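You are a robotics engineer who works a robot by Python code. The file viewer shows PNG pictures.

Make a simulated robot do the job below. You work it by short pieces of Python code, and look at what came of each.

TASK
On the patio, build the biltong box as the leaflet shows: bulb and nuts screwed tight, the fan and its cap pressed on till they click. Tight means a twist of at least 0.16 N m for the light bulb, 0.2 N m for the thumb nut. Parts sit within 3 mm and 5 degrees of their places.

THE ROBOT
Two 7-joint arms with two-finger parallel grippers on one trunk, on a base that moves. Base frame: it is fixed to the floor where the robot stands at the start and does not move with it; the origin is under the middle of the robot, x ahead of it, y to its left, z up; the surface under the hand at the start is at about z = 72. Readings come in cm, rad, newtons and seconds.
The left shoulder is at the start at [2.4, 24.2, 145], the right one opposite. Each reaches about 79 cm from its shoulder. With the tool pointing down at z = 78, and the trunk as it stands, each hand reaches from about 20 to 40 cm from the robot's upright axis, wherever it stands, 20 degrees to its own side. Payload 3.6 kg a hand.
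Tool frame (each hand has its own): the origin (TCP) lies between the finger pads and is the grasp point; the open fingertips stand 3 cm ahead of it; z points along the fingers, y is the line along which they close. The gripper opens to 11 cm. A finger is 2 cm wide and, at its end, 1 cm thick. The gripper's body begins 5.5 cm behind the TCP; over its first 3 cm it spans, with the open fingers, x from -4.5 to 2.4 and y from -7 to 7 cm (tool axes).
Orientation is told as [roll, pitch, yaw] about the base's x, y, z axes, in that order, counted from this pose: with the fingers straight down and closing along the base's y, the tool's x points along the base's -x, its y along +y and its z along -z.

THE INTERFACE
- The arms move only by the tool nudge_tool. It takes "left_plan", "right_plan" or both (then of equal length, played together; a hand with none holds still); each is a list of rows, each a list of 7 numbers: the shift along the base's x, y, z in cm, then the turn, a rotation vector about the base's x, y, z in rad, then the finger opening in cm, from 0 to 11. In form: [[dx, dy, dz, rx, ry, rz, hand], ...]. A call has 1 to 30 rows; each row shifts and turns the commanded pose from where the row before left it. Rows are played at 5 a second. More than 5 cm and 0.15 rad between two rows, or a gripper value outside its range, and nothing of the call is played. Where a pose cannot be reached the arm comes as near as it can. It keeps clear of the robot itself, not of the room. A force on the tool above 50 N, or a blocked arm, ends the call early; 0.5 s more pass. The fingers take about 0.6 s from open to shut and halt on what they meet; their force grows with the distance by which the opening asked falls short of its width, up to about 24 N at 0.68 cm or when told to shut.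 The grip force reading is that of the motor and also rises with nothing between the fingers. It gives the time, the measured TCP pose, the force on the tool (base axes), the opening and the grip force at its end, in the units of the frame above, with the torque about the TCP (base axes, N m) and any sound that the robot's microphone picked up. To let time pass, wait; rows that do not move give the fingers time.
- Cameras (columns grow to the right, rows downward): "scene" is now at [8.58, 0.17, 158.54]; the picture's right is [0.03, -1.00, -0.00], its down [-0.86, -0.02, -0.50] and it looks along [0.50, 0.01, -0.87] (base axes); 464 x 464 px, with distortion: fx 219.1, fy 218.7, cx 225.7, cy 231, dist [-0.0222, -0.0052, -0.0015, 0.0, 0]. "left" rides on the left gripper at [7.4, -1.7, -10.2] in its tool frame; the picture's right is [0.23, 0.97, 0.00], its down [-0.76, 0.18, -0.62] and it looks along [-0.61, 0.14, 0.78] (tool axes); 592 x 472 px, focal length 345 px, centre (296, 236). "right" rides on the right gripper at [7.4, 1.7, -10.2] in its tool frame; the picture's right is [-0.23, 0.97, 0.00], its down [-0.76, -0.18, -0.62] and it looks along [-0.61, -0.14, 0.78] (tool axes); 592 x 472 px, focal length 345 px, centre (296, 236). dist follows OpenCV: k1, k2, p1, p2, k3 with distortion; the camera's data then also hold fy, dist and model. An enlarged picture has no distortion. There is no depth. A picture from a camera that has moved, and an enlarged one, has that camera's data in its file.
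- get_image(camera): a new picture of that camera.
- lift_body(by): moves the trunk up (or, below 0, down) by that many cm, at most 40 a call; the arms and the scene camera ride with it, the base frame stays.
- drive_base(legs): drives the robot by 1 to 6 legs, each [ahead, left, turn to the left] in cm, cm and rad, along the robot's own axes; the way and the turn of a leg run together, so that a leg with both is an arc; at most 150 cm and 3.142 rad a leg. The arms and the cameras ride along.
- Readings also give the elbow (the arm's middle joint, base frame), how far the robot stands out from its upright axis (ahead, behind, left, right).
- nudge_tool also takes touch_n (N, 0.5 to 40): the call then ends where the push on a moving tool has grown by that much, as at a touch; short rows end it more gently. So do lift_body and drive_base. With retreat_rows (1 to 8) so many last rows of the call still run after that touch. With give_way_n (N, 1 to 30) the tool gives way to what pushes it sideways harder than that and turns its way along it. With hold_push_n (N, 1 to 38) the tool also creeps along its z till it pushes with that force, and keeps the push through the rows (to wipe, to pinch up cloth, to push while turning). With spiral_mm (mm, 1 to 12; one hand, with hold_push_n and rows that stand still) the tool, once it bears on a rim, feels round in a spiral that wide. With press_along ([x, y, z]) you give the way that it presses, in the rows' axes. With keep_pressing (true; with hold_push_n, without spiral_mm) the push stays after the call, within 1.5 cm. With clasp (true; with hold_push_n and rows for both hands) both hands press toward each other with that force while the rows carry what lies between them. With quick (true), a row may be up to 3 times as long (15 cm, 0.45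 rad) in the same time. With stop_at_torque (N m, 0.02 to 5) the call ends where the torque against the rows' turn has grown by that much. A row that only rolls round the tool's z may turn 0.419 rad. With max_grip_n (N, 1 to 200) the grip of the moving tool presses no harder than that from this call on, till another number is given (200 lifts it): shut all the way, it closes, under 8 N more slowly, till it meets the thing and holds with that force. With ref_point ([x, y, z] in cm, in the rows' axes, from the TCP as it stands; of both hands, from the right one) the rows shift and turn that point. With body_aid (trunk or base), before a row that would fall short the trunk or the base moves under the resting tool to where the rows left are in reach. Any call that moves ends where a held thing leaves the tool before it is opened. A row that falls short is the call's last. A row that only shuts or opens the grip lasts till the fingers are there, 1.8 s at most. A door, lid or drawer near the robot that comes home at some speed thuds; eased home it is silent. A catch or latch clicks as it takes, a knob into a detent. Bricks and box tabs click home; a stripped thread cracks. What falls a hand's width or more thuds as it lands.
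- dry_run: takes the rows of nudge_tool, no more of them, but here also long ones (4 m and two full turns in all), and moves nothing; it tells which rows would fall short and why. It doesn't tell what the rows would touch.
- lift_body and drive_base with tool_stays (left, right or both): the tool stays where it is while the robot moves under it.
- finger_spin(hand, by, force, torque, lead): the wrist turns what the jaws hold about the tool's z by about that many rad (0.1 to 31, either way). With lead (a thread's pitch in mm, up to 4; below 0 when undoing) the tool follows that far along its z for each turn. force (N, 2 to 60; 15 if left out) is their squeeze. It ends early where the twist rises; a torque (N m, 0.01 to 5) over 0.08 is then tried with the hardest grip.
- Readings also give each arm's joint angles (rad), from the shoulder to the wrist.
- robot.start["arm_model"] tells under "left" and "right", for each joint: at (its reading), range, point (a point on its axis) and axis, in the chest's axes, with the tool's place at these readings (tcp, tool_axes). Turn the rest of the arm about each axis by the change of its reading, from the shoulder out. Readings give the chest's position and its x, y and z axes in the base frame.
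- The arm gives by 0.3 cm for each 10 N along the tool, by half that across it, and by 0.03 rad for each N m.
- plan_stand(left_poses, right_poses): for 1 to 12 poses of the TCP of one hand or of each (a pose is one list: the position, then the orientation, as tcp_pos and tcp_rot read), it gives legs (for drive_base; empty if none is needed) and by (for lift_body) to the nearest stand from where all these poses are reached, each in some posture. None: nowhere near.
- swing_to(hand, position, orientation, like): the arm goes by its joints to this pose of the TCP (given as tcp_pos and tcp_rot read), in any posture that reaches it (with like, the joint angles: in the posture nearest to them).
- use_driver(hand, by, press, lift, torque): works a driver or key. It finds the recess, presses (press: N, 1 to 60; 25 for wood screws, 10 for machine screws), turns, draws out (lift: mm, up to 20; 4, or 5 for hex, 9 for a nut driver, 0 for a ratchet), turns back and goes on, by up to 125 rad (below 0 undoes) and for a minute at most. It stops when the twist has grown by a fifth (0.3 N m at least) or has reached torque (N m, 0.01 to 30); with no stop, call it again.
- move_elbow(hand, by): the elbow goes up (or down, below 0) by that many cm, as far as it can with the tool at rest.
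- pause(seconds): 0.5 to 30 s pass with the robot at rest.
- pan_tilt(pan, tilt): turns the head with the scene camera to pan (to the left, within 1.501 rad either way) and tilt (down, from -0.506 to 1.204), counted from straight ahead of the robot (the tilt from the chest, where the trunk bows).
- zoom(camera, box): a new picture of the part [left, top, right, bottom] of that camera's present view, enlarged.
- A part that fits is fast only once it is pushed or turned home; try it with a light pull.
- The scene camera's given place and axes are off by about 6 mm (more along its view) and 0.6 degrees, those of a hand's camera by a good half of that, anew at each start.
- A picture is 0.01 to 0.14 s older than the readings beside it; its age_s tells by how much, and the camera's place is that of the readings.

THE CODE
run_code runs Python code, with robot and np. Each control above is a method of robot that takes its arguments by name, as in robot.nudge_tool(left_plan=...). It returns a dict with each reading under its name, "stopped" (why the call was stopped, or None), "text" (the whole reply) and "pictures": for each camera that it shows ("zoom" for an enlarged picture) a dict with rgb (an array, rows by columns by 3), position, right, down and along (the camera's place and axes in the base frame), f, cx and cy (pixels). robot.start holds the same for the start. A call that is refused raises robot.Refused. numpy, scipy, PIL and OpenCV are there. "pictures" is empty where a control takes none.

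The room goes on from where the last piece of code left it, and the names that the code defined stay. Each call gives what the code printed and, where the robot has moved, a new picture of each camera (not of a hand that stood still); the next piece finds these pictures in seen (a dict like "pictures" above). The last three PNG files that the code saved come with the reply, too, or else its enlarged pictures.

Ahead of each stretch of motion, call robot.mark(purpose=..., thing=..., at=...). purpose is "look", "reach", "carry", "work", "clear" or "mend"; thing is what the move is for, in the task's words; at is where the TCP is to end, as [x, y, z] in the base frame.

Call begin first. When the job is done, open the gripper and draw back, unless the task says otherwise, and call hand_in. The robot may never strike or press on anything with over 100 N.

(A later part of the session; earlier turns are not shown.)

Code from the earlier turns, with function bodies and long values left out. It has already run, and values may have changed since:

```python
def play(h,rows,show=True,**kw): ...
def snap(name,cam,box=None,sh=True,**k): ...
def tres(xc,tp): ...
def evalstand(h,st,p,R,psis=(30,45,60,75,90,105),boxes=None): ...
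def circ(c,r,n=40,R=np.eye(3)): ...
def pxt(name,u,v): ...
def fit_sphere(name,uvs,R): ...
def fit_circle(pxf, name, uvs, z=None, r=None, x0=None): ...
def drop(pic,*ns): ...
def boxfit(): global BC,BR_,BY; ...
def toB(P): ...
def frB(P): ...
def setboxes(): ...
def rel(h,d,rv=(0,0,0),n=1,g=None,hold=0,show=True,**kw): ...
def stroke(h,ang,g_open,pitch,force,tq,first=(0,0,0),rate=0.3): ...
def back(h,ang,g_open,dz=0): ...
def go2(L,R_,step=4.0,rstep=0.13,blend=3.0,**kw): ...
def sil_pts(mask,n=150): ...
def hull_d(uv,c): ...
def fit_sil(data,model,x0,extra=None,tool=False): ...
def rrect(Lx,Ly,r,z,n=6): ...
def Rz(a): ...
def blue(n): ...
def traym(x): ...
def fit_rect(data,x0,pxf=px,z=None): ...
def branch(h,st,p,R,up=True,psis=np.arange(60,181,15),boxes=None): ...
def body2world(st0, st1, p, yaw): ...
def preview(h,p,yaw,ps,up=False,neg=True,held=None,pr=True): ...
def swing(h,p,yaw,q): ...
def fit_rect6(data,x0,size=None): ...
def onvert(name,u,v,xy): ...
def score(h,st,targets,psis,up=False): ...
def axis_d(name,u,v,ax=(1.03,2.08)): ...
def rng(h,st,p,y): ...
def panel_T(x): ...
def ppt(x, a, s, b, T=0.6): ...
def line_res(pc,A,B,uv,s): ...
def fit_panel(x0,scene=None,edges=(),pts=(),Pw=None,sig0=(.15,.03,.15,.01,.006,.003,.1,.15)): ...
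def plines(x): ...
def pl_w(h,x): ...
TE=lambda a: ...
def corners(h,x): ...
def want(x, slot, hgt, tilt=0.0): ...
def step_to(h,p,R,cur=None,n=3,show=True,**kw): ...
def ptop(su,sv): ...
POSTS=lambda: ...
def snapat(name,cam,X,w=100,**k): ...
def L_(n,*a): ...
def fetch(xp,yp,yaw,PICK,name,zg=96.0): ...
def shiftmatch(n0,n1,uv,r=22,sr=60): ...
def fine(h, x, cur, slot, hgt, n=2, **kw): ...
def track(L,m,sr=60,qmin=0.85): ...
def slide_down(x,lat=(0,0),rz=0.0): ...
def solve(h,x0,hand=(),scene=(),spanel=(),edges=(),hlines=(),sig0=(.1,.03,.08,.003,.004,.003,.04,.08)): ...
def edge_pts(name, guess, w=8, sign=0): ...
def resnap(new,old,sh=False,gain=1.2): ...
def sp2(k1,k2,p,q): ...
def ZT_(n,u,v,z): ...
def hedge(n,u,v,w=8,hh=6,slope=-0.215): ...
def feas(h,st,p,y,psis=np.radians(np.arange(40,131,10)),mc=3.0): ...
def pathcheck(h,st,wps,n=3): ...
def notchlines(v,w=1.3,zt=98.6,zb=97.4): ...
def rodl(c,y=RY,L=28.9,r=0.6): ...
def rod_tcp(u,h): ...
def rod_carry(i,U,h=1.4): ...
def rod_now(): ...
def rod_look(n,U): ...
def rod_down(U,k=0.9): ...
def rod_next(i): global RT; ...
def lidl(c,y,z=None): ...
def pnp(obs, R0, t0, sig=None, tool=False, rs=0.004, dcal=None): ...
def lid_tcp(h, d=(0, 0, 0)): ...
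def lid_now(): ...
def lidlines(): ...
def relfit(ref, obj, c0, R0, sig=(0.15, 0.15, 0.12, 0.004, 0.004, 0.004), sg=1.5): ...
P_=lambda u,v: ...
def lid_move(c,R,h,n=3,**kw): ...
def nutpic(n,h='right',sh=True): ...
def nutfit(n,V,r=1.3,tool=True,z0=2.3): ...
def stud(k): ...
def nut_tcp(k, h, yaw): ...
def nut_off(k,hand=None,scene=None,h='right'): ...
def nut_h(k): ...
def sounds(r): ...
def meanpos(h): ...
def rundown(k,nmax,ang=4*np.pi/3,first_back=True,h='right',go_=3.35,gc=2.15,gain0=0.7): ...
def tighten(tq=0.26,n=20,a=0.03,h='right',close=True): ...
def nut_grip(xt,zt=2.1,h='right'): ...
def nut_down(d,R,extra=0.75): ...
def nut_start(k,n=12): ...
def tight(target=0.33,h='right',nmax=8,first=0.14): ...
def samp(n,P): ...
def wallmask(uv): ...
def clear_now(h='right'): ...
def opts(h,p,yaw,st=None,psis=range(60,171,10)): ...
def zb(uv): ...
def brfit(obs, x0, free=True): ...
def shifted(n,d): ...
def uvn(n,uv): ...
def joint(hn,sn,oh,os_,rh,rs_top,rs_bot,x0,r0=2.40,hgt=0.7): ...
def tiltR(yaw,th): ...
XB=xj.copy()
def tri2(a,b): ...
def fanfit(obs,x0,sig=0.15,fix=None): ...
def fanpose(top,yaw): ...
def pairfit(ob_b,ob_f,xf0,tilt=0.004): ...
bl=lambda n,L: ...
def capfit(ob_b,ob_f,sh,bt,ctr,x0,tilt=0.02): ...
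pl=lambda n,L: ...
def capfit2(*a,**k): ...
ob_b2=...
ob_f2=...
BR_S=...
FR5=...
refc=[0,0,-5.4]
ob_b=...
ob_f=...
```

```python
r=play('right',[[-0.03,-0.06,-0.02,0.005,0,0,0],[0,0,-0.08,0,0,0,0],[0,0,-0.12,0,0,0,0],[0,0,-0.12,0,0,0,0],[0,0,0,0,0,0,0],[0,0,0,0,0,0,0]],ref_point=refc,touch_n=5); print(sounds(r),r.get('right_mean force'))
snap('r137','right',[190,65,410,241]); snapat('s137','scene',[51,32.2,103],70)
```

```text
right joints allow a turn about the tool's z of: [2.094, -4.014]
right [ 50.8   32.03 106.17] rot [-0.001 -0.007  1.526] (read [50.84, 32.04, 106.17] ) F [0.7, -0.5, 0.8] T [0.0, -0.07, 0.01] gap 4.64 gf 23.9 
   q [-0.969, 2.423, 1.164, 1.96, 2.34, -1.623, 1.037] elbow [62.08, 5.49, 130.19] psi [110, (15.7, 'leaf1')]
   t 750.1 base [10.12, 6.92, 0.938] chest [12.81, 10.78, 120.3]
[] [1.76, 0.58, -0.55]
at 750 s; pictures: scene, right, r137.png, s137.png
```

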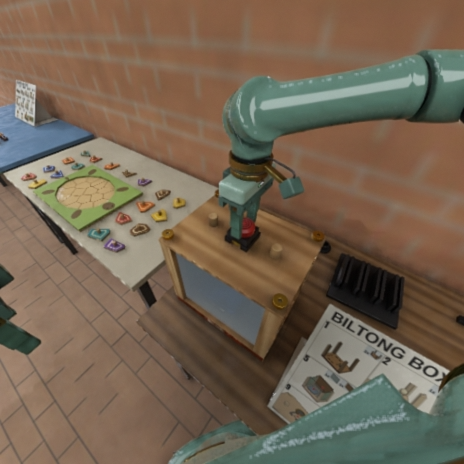

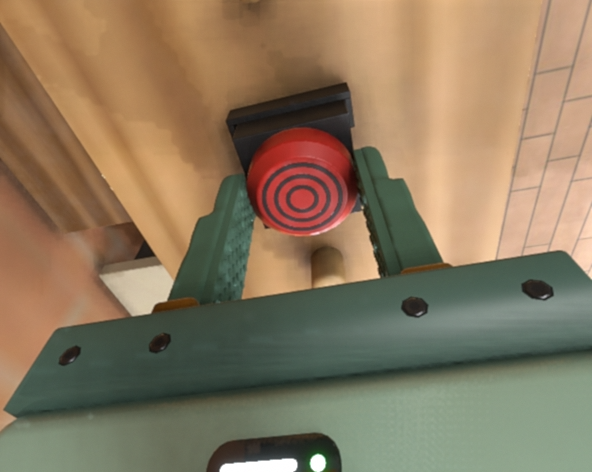

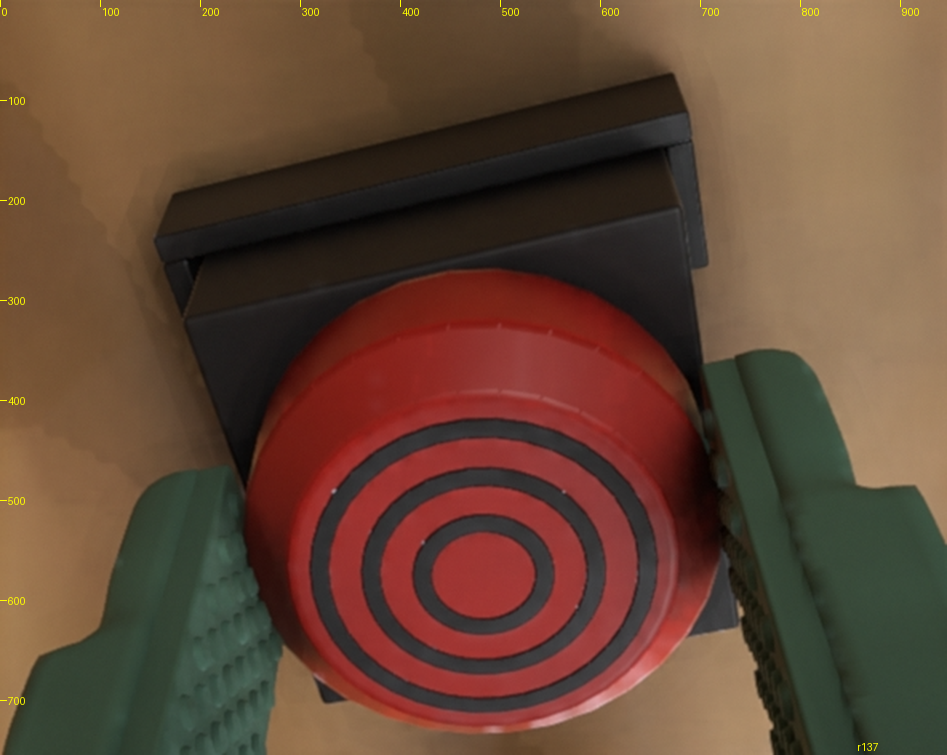

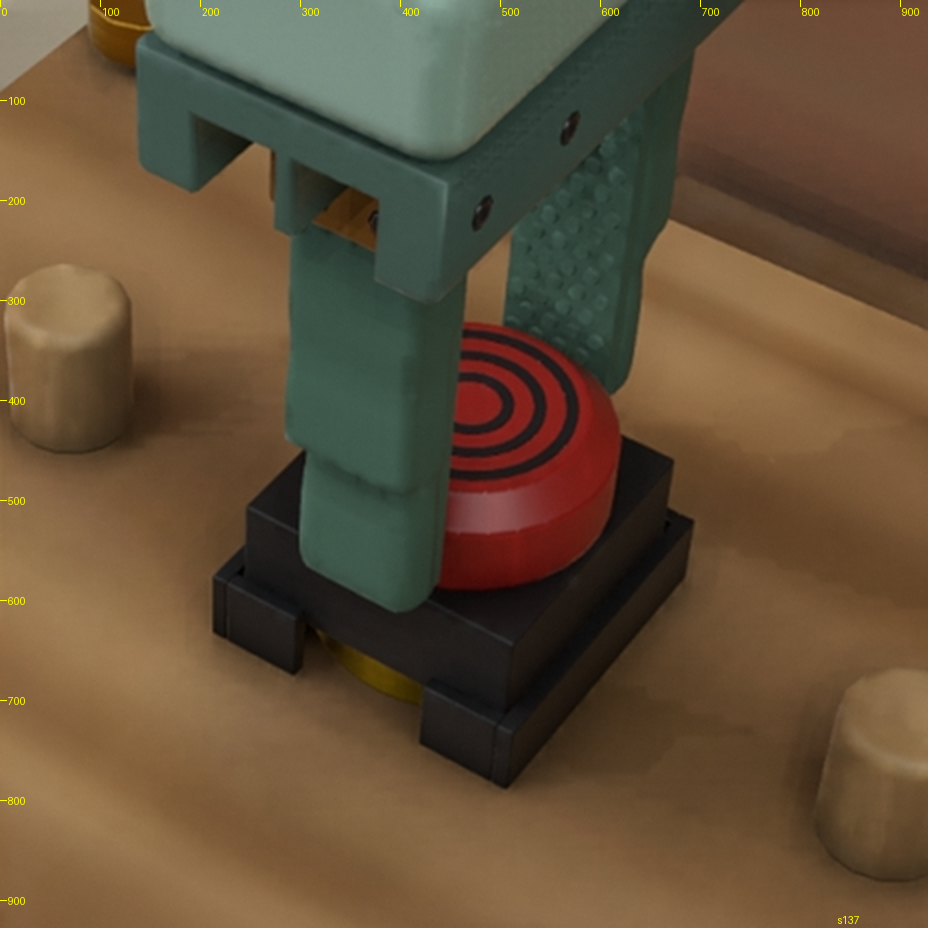

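```python
ob_b=bl('r137',[((1,-1,'c',1),(153,239)),((1,-1,'c',0),(174,194)),((-1,-1,'c',1),(690,112)),((-1,-1,'c',0),(673,72)),((-1,-1,'g',1),(709,266))])+bl('s137',BR_S)
ob_f=bl('r137',[FR5[i] for i in (0,1,4,5)])+bl('s137',[((-1,1,1),(246,508)),((-1,-1,1),(512,642)),((1,-1,1),(674,461))])
x7=pairfit(ob_b,ob_f,[51,32.2,102.6],tilt=0.01); print('top',x7[2]-XB[2],'(seat 2.805)')
```

```text
fan bottom rel bracket floor [-0.077 -0.044  0.937] sd [0.013 0.017 0.031] dyaw -0.0005 tilt [-0.002  0.002] sizes [2.479 1.98  2.851 1.208 1.356]
res [ 1.4  0.4 -0.6  0.  -1.  -0.   0.9  0.6  0.2  0.5  1.6 -0.2  1.6 -1.2  2.4  3.1  0.1 -0.4 -0.1 -0.5 -2.3  0.4 -0.9 -0.2 -1.6 -1.2 -0.2  0.3  0.4 -0.5  0.8
 -0.  -0.2 -0.7 -1.1  1.2 -1.1 -1.7]
top 2.9167059610001758 (seat 2.805)
at 750 s; pictures: none, as the robot has not moved
```

```python
r=play('right',[[0.05,0.02,-0.08,0,0,0,0],[0.02,0.01,-0.1,0,0,0,0],[0,0,-0.1,0,0,0,0],[0,0,-0.1,0,0,0,0]]+[[0,0,0,0,0,0,0]]*3); print(sounds(r),r.get('right_mean force'))
snap('r138','right',[190,65,410,241]); snapat('s138','scene',[51,32.2,103],70)
```

```text
right joints allow a turn about the tool's z of: [2.094, -4.014]
right [ 50.99  32.01 105.89] rot [ 0.002 -0.007  1.526] (read [50.95, 32.1, 105.94] ) F [0.2, 0.0, 3.6] T [0.04, 0.04, 0.0] gap 4.64 gf 23.9 
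   q [-0.974, 2.421, 1.162, 1.955, 2.337, -1.62, 1.03] elbow [62.04, 5.85, 130.06] psi [110, (15.8, 'leaf1')]
   t 751.6 base [10.12, 6.92, 0.938] chest [12.76, 10.76, 120.31]
[] [-0.59, 0.16, 4.47]
at 752 s; pictures: scene, r138.png, s138.png
```

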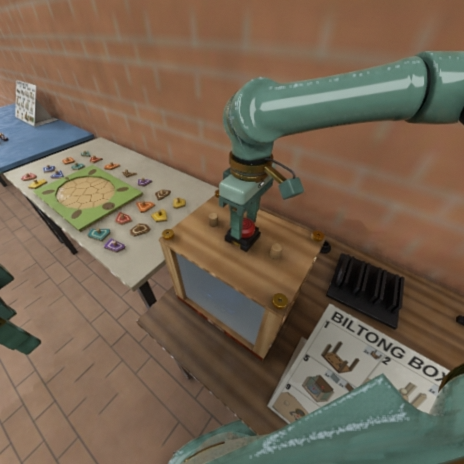

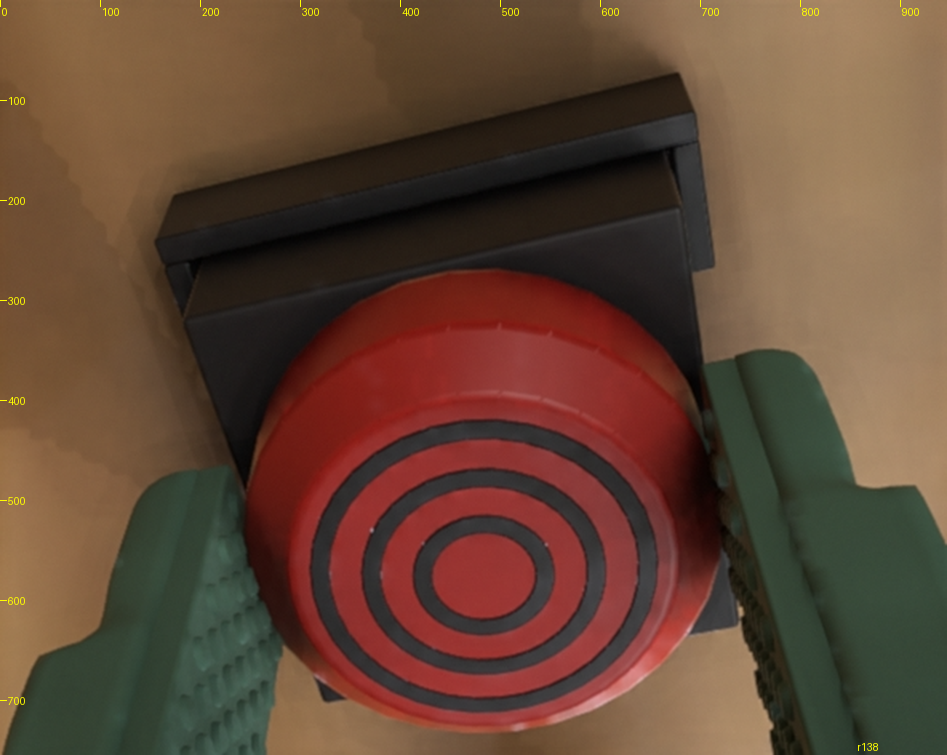

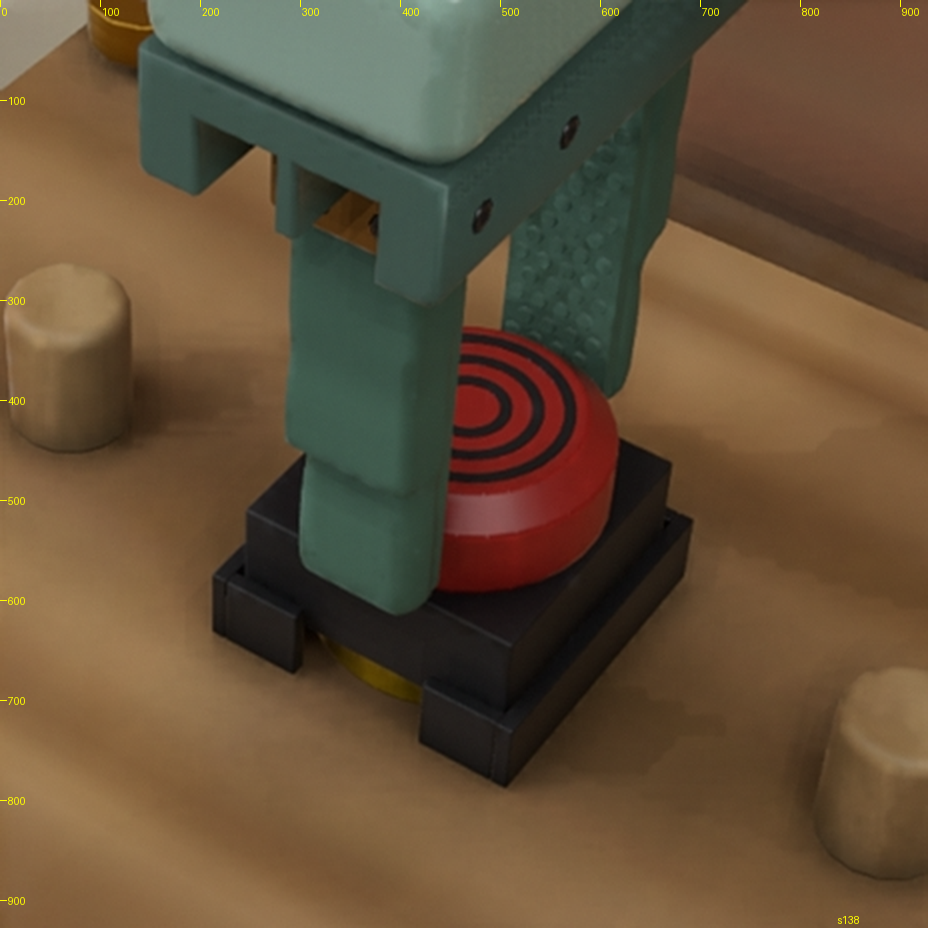

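```python
r=play('right',[[0,0,-0.07,0,0,0,0]]*3+[[0,0,0,0,0,0,0]]*3); print(sounds(r),r.get('right_mean force'))
```

```text
right joints allow a turn about the tool's z of: [2.094, -4.014]
right [ 50.99  32.02 105.89] rot [ 0.001 -0.007  1.526] (read [50.95, 32.11, 105.94] ) F [1.5, -2.3, 8.7] T [-0.05, 0.03, 0.01] gap 4.64 gf 23.5 
   q [-0.974, 2.424, 1.162, 1.953, 2.337, -1.618, 1.028] elbow [62.04, 5.85, 130.06] psi [110, (15.6, 'leaf1')]
   t 752.9 base [10.12, 6.92, 0.938] chest [12.74, 10.73, 120.16]
[] [0.73, -1.92, 8.52]
at 753 s; pictures: scene
```

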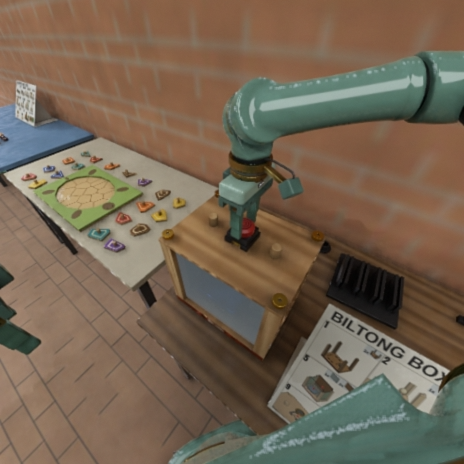

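```python
r=play('right',[[0,-0.015,-0.07,0,0,0,0]]*4+[[0,0,0,0,0,0,0]]*3); print(sounds(r),r.get('right_mean force'))
```

```text
right joints allow a turn about the tool's z of: [2.094, -4.014]
right [ 50.97  32.02 105.88] rot [ 0.001 -0.009  1.526] (read [50.94, 32.11, 105.94] ) F [1.0, -2.2, 13.2] T [-0.07, 0.04, -0.02] gap 4.64 gf 24.2 
   q [-0.974, 2.424, 1.161, 1.953, 2.335, -1.616, 1.028] elbow [62.04, 5.85, 130.06] psi [110, (15.6, 'leaf1')]
   t 754.4 base [10.12, 6.92, 0.938] chest [12.72, 10.71, 120.16]
[] [1.11, -2.61, 13.14]
at 754 s; pictures: scene
```

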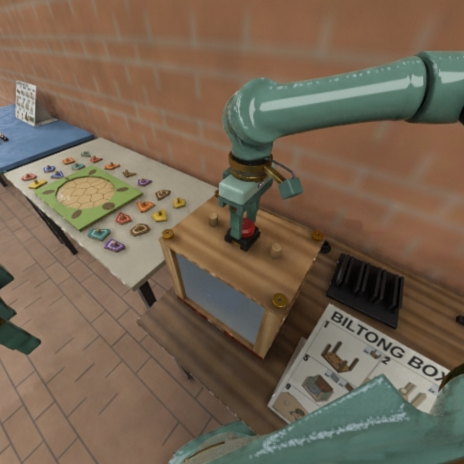

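```python
r=play('right',[[0,0.02,0.23,0,0,0,0]]*3+[[0,0,0,0,0,0,0]]*2); print(sounds(r),r.get('right_mean force'))
F0=r['right_mean force'][2]
r=play('right',[[0,0,0.05,0,0,0,0]]*7+[[0,0,0,0,0,0,0]]*2,touch_n=float(np.clip(F0+3.0,2,6))); print(sounds(r),r.get('right_mean force'))
snapat('s139','scene',[51,32.2,103],70)
```

```text
right joints allow a turn about the tool's z of: [2.094, -4.014]
right [ 51.02  32.21 106.03] rot [-0.001 -0.01   1.525] (read [51.02, 32.18, 106.06] ) F [-0.2, 0.1, -0.1] T [0.02, 0.03, -0.01] gap 4.64 gf 23.3 
   q [-0.965, 2.423, 1.157, 1.957, 2.34, -1.618, 1.028] elbow [61.91, 5.62, 130.11] psi [110, (15.6, 'leaf1')]
   t 755.6 base [10.12, 6.92, 0.938] chest [12.78, 10.89, 120.13]
[] [0.33, -0.43, -0.18]
right joints allow a turn about the tool's z of: [2.094, -4.014]
right [ 50.94  32.04 106.21] rot [-0.002 -0.007  1.526] (read [50.98, 32.16, 106.38] ) F [0.2, -1.1, -1.1] T [-0.02, 0.0, 0.01] gap 4.64 gf 23.7 
   q [-0.958, 2.424, 1.157, 1.955, 2.351, -1.621, 1.028] elbow [62.17, 5.52, 130.1] psi [110, (15.6, 'leaf1')]
   t 757.6 base [10.12, 6.92, 0.938] chest [12.79, 10.89, 120.13]
[] [-0.21, 0.31, -0.59]
at 758 s; pictures: scene, right, s139.png
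```

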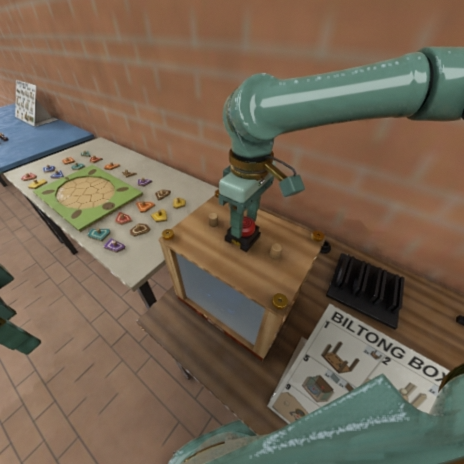

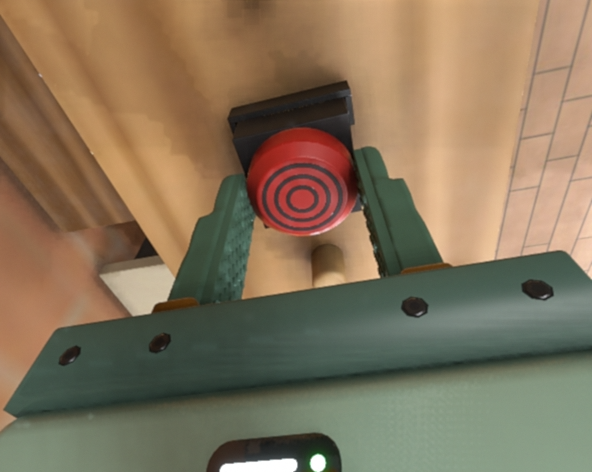

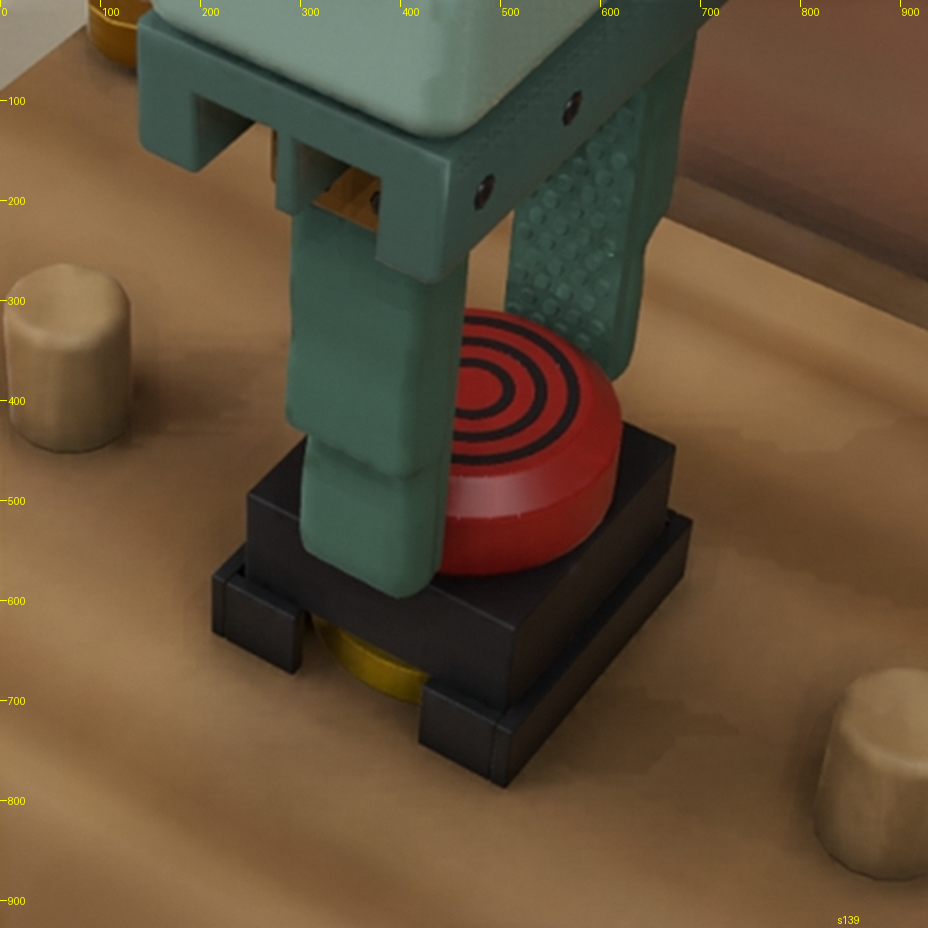

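```python
r=play('right',[[0,0,0.3,0,0,0,0],[0,0,0.7,0,0,0,0],[0,0,1.3,0,0,0,0],[0,0,1.3,0,0,0,0],[0,0,0.6,0,0,0,0],[0,0,0,0,0,0,0],[0,0,-0.6,0,0,0,0],[0,0,-1.2,0,0,0,0],[0,0,-1.2,0,0,0,0],[0,0,-0.5,0,0,0,0],[0,0,-0.25,0,0,0,0],[0,0,0,0,0,0,0]]); print(sounds(r))
snap('r140','right',[190,65,410,241]); snapat('s140','scene',[51,32.2,103],70)
```

```text
right joints allow a turn about the tool's z of: [2.094, -4.189]
right [ 51.02  32.05 106.81] rot [-0.001 -0.007  1.524] (read [50.79, 32.11, 106.65] ) F [0.2, 0.1, -0.8] T [0.02, -0.03, 0.0] gap 4.64 gf 23.6 
   q [-0.972, 2.423, 1.176, 1.95, 2.354, -1.641, 1.035] elbow [62.17, 5.52, 130.1] psi [110, (15.9, 'leaf1')]
   t 760.4 base [10.12, 6.92, 0.938] chest [12.76, 10.81, 120.45]
[]
at 760 s; pictures: scene, right, r140.png, s140.png
```

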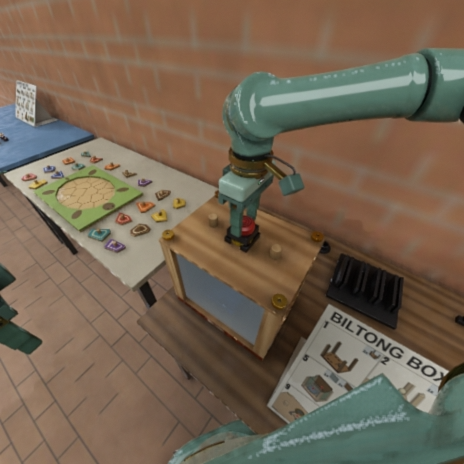

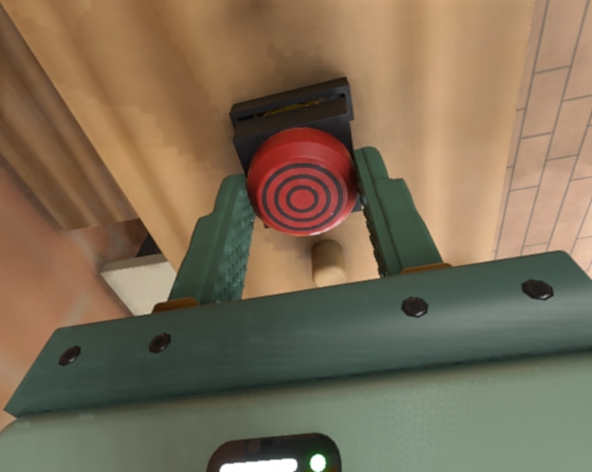

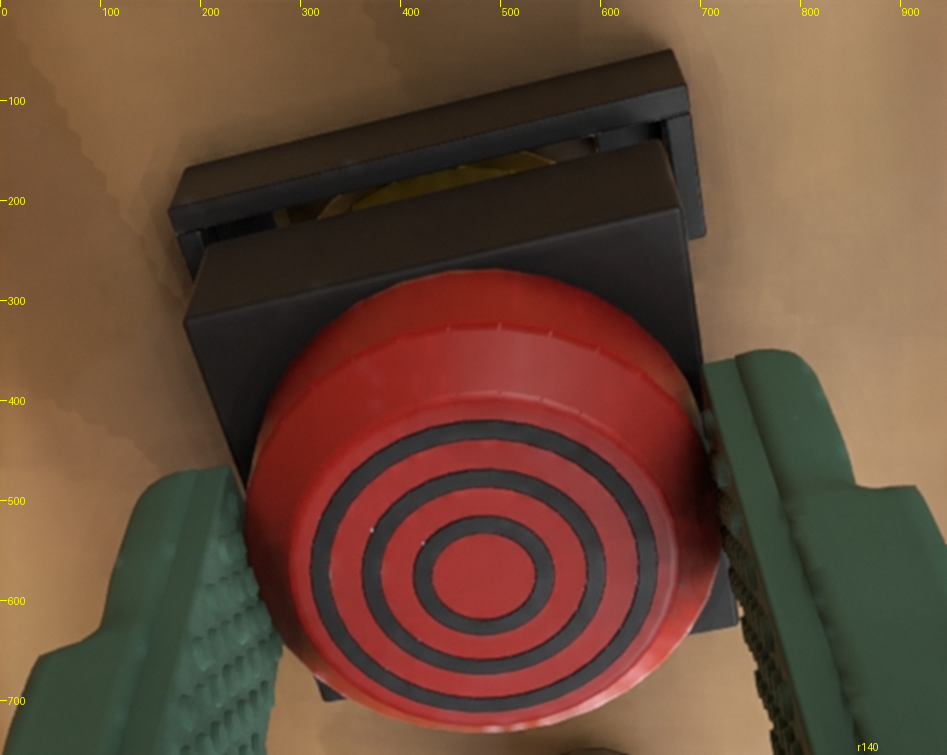

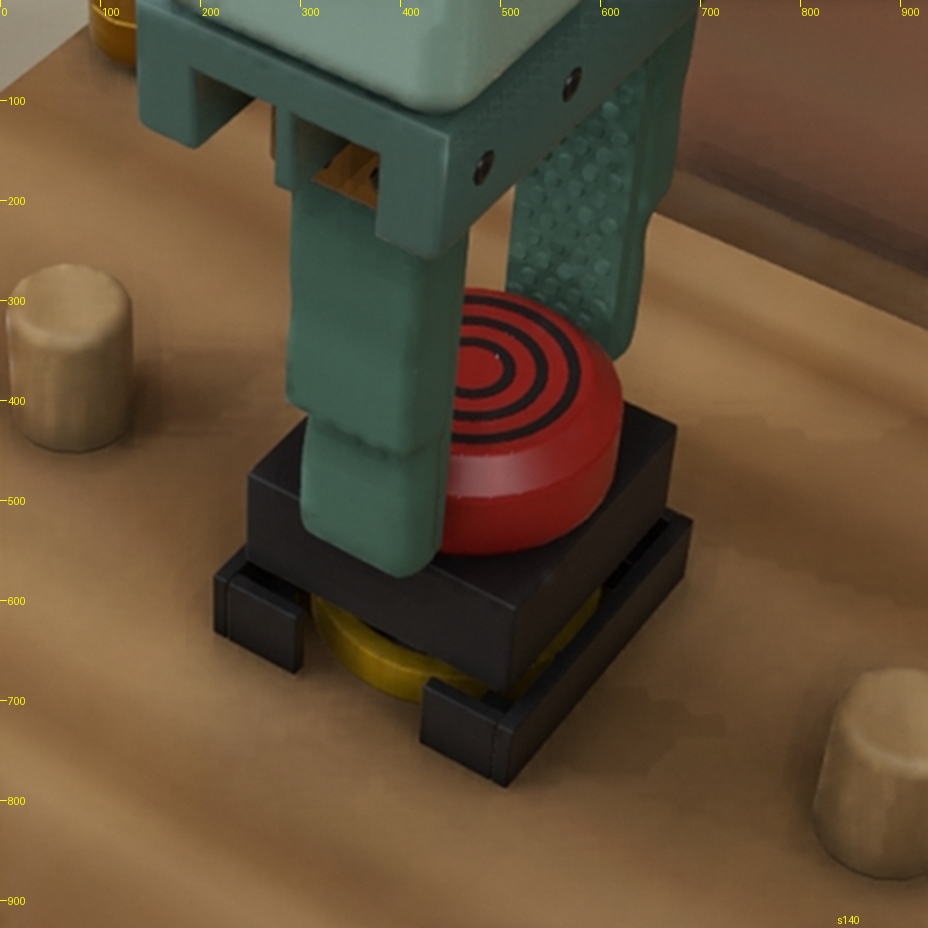

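```python
BR_S2=[((-1,1,'c',1),(213,574)),((-1,1,'c',0),(213,631)),((-1,-1,'c',1),(510,728)),((-1,-1,'c',0),(506,787)),((1,-1,'c',1),(693,520)),((-1,1,'g',0),(298,673)),((-1,-1,'g',0),(420,740))]
FR6=[((1,-1,1),(183,321)),((-1,-1,1),(682,207)),((1,-1,0),(206,246)),((-1,-1,0),(661,139)),((1,1,1),(325,702)),((-1,1,1),(739,625))]
ob_b=bl('r140',[((1,-1,'c',1),(167,211)),((1,-1,'c',0),(186,169)),((-1,-1,'c',1),(687,85)),((-1,-1,'c',0),(671,48)),((-1,-1,'g',1),(707,235))])+bl('s140',BR_S2)
ob_f=bl('r140',FR6)+bl('s140',[((-1,1,1),(247,474)),((-1,1,0),(247,559)),((-1,-1,1),(514,607)),((-1,-1,0),(508,692)),((1,-1,1),(677,426)),((1,-1,0),(666,509))])
x7=pairfit(ob_b,ob_f,[51,32.2,103.1],tilt=0.03); print('top',x7[2]-XB[2])
```

```text
fan bottom rel bracket floor [ 0.002 -0.016  1.652] sd [0.013 0.014 0.028] dyaw -0.0035 tilt [-0.01  0.  ] sizes [2.484 1.949 2.853 1.213 1.355]
res [ 1.1  0.2 -0.2 -0.1 -0.7 -0.4  1.   0.2 -0.5  0.9  1.9  0.3  1.9 -1.1  1.9  3.1 -0.3 -0.7 -0.5 -1.4 -2.4  0.3 -0.9 -0.3 -1.   0.7 -0.1  0.5  1.3 -1.4 -1.
 -1.2 -0.2  0.3  0.5  0.2  0.2 -0.3  0.3  0.  -0.   0.7 -2.   0.8  0.6 -2.  -0.6  0.3]
top 3.601194165132128
at 760 s; pictures: none, as the robot has not moved
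```

```python
r=play('right',[[0,0.01,-0.13,0,0,0.002,0]]+[[0,0,-0.135,0,0,0,0]]*8+[[0,0,0,0,0,0,0]]*3); print(sounds(r),r.get('right_mean force'))
snap('r141','right',[190,65,410,241]); snapat('s141','scene',[51,32.2,103],70)
```

```text
right joints allow a turn about the tool's z of: [2.094, -4.014]
right [ 51.04  32.17 105.93] rot [-0.001 -0.009  1.525] (read [51.05, 32.13, 105.96] ) F [1.2, -1.0, 9.0] T [-0.01, 0.03, 0.02] gap 4.64 gf 23.9 
   q [-0.988, 2.424, 1.166, 1.951, 2.327, -1.618, 1.03] elbow [61.96, 5.55, 130.07] psi [110, (15.9, 'leaf1')]
   t 762.8 base [10.12, 6.92, 0.938] chest [12.73, 10.77, 120.45]
[] [1.8, -0.86, 8.64]
at 763 s; pictures: scene, right, r141.png, s141.png
```

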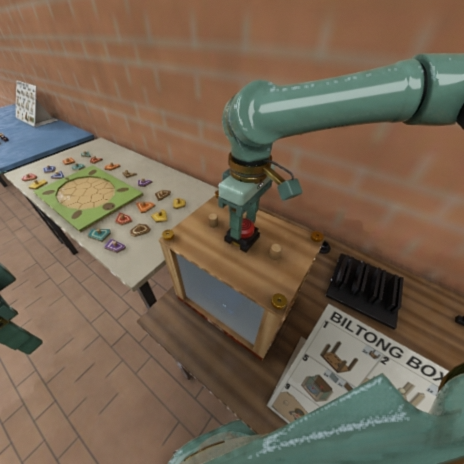

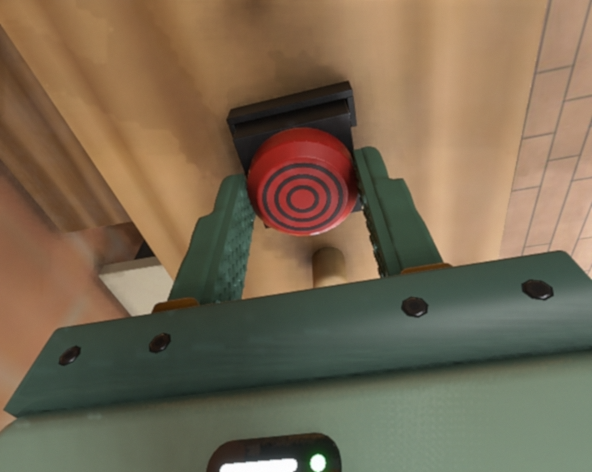

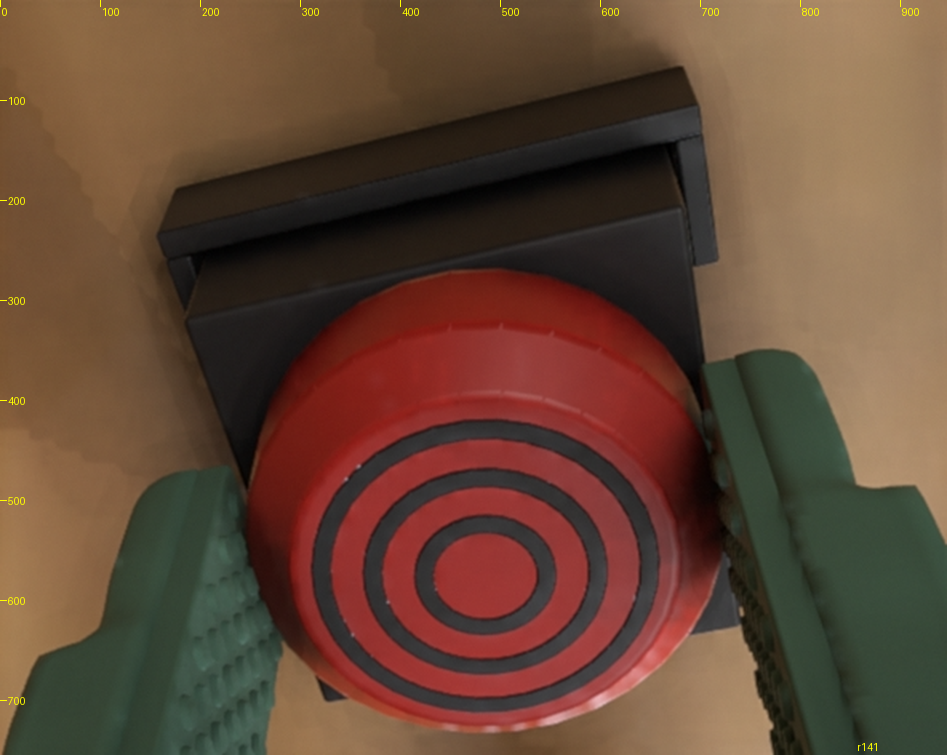

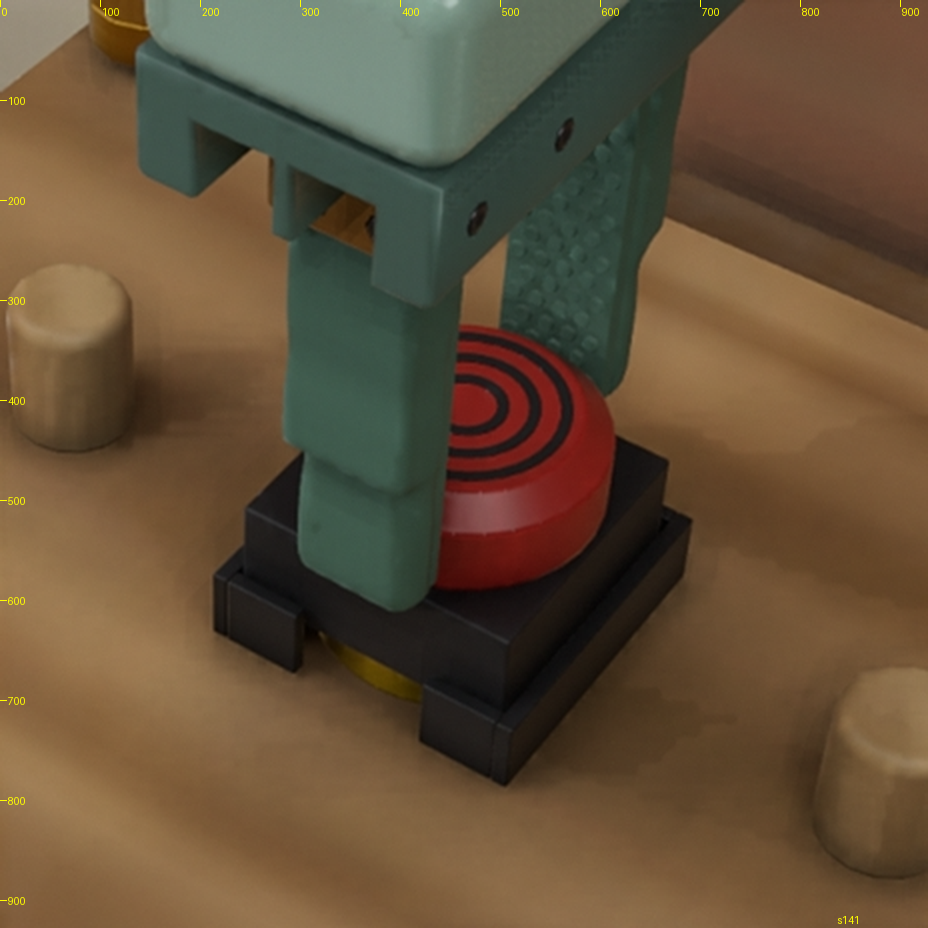

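```python
r=play('right',[[0.01,-0.01,-0.11,0,0,0,0]]*6+[[0,0,0,0,0,0,0]]*3); print(sounds(r),r.get('right_mean force'))
```

```text
right joints allow a turn about the tool's z of: [2.094, -4.014]
right [ 50.9   32.06 105.81] rot [-0.003 -0.017  1.526] (read [51.04, 32.12, 105.94] ) F [2.1, 0.3, 21.9] T [0.1, -0.01, 0.02] gap 4.64 gf 23.4 
   q [-0.988, 2.421, 1.164, 1.955, 2.316, -1.609, 1.028] elbow [61.9, 5.3, 129.69] psi [110, (15.9, 'leaf1')]
   t 764.7 base [10.12, 6.92, 0.938] chest [12.55, 10.65, 120.45]
[] [2.11, -0.06, 21.62]
at 765 s; pictures: scene
```

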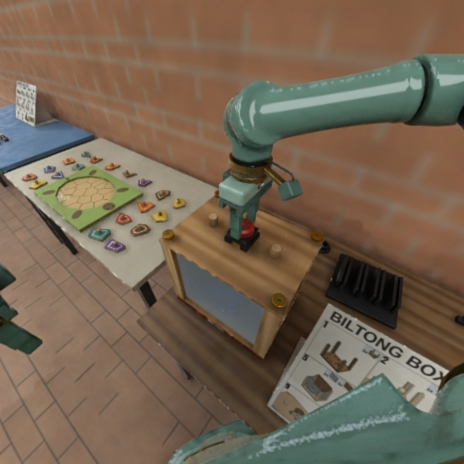

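```python
r=play('right',[[-0.02,0.02,0.32,0,0,0,0]]*3+[[0,0,0,0,0,0,0]]*2,show=False); print(sounds(r),r.get('right_mean force'))
r=play('right',[[0,0,0,0,0,0,5.9],[0,0.04,-0.5,0,0,0,5.9],[0,0.04,-0.6,0,0,0,5.9],[0,0,-0.4,0,0,0,5.9]]); print(sounds(r))
snap('r142','right',[190,80,410,256]); snapat('s142','scene',[51,32.2,103],70)
```

```text
[] [0.31, -0.21, 0.78]
right joints allow a turn about the tool's z of: [2.094, -4.014]
right [ 51.05  32.15 104.32] rot [-0.001 -0.005  1.525] (read [51.03, 32.25, 104.38] ) F [-0.1, -0.1, 0.4] T [0.01, 0.0, 0.03] gap 5.85 gf 0.1 
   q [-1.009, 2.431, 1.143, 1.955, 2.285, -1.576, 1.021] elbow [61.94, 6.11, 129.59] psi [111, (15.6, 'knob')]
   t 767.4 base [10.12, 6.92, 0.938] chest [12.77, 10.8, 120.4]
[]
at 767 s; pictures: scene, right, r142.png, s142.png
```

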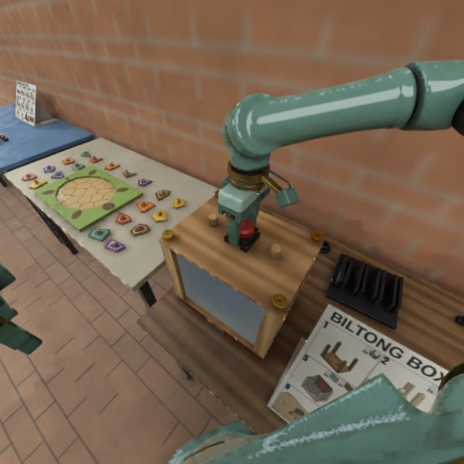

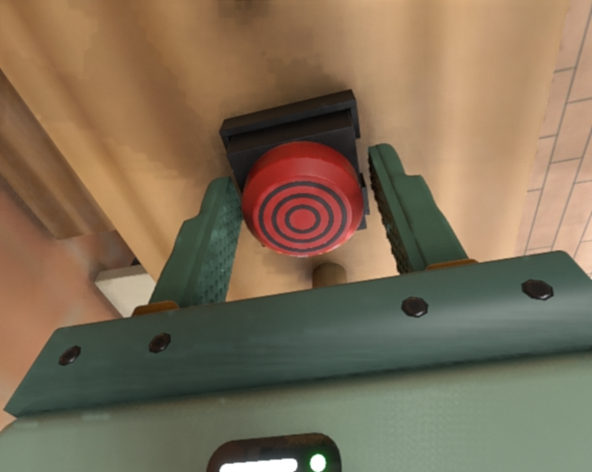

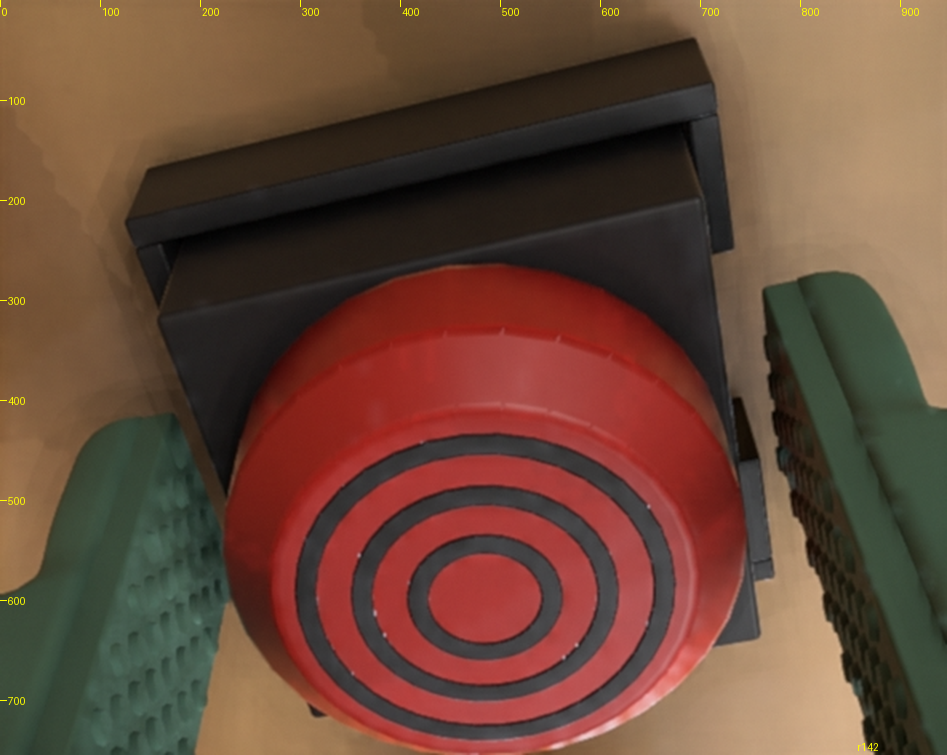

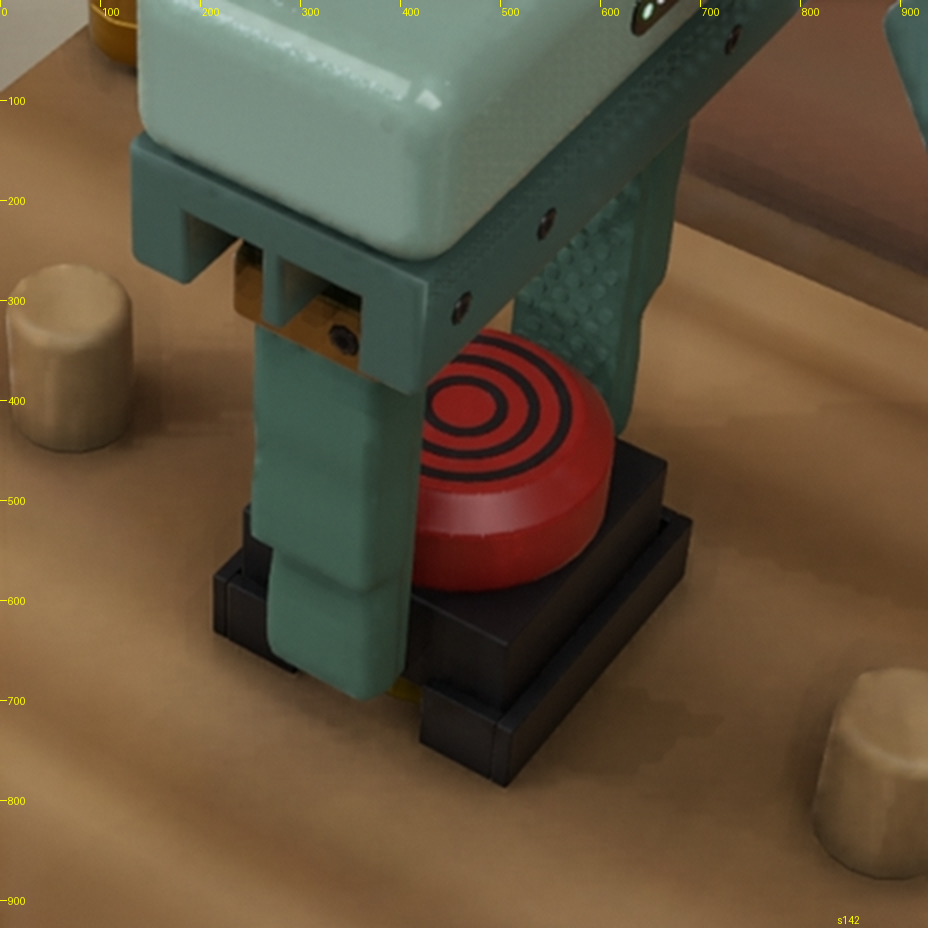

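```python
r=play('right',[[0,0,0,0,0,0,0]]*3,show=False); print(sounds(r),r.get('right_mean force'),r['right_finger_gap'])
r=play('right',[[0,0,-0.11,0,0,0,0]]*4+[[0,0,0,0,0,0,0]]*3); print(sounds(r),r.get('right_mean force'))
snapat('s143','scene',[51,32.2,103],70)
```

```text
['heard: snap'] [0.12, -1.26, 0.74] 4.92
right joints allow a turn about the tool's z of: [2.094, -4.014]
right [ 51.08  32.1  104.4 ] rot [-0.001 -0.008  1.526] (read [51.07, 32.22, 104.43] ) F [0.6, -1.9, 10.4] T [-0.1, 0.02, 0.03] gap 4.92 gf 24.4 
   q [-1.007, 2.431, 1.14, 1.951, 2.286, -1.574, 1.018] elbow [61.94, 6.11, 129.59] psi [111, (15.6, 'knob')]
   t 769.9 base [10.12, 6.92, 0.938] chest [12.7, 10.65, 120.34]
[] [0.79, -2.14, 10.96]
at 770 s; pictures: scene, right, s143.png
```

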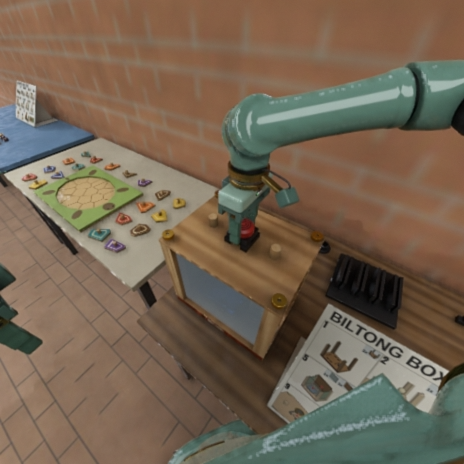

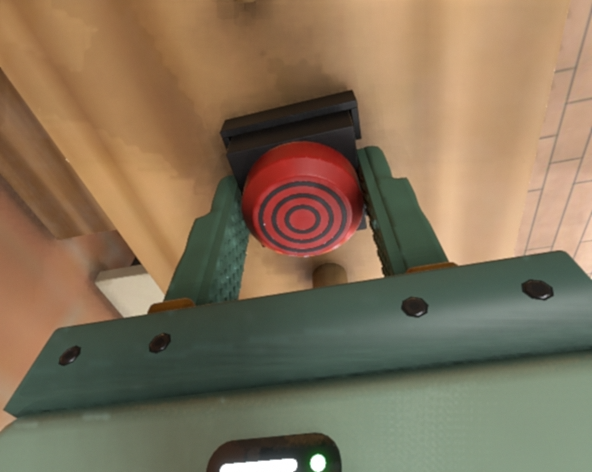

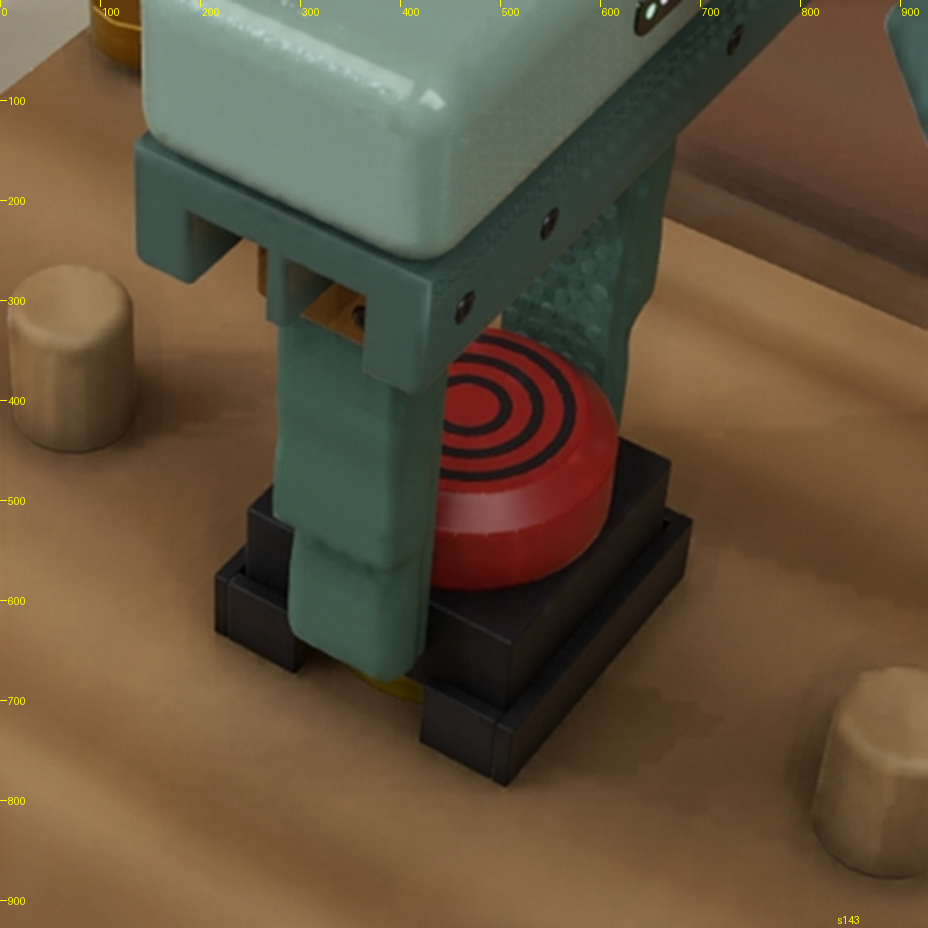

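```python
r=play('right',[[0,-0.008,0.10,0,0,0,0]]*4+[[0,0,0,0,0,0,0]]*3,show=False); print(sounds(r),r.get('right_mean force'))
F0=r['right_mean force'][2]; tot=0
while F0>-1.7 and tot<0.25 and not sounds(r):
    dz=float(np.clip((F0+2.2)/30,0.03,0.12)); tot+=dz
    r=play('right',[[0,0,dz/2,0,0,0,0]]*2+[[0,0,0,0,0,0,0]]*3,show=False); F0=r['right_mean force'][2]; print(round(dz,3),sounds(r),r.get('right_mean force'))
snapat('s144','scene',[51,32.2,103],70)
```

```text
[] [-1.14, 0.21, 3.21]
0.12 [] [-0.6, 2.66, 0.9]
0.103 [] [-2.45, 1.92, -4.08]
at 774 s; pictures: scene, s144.png
```

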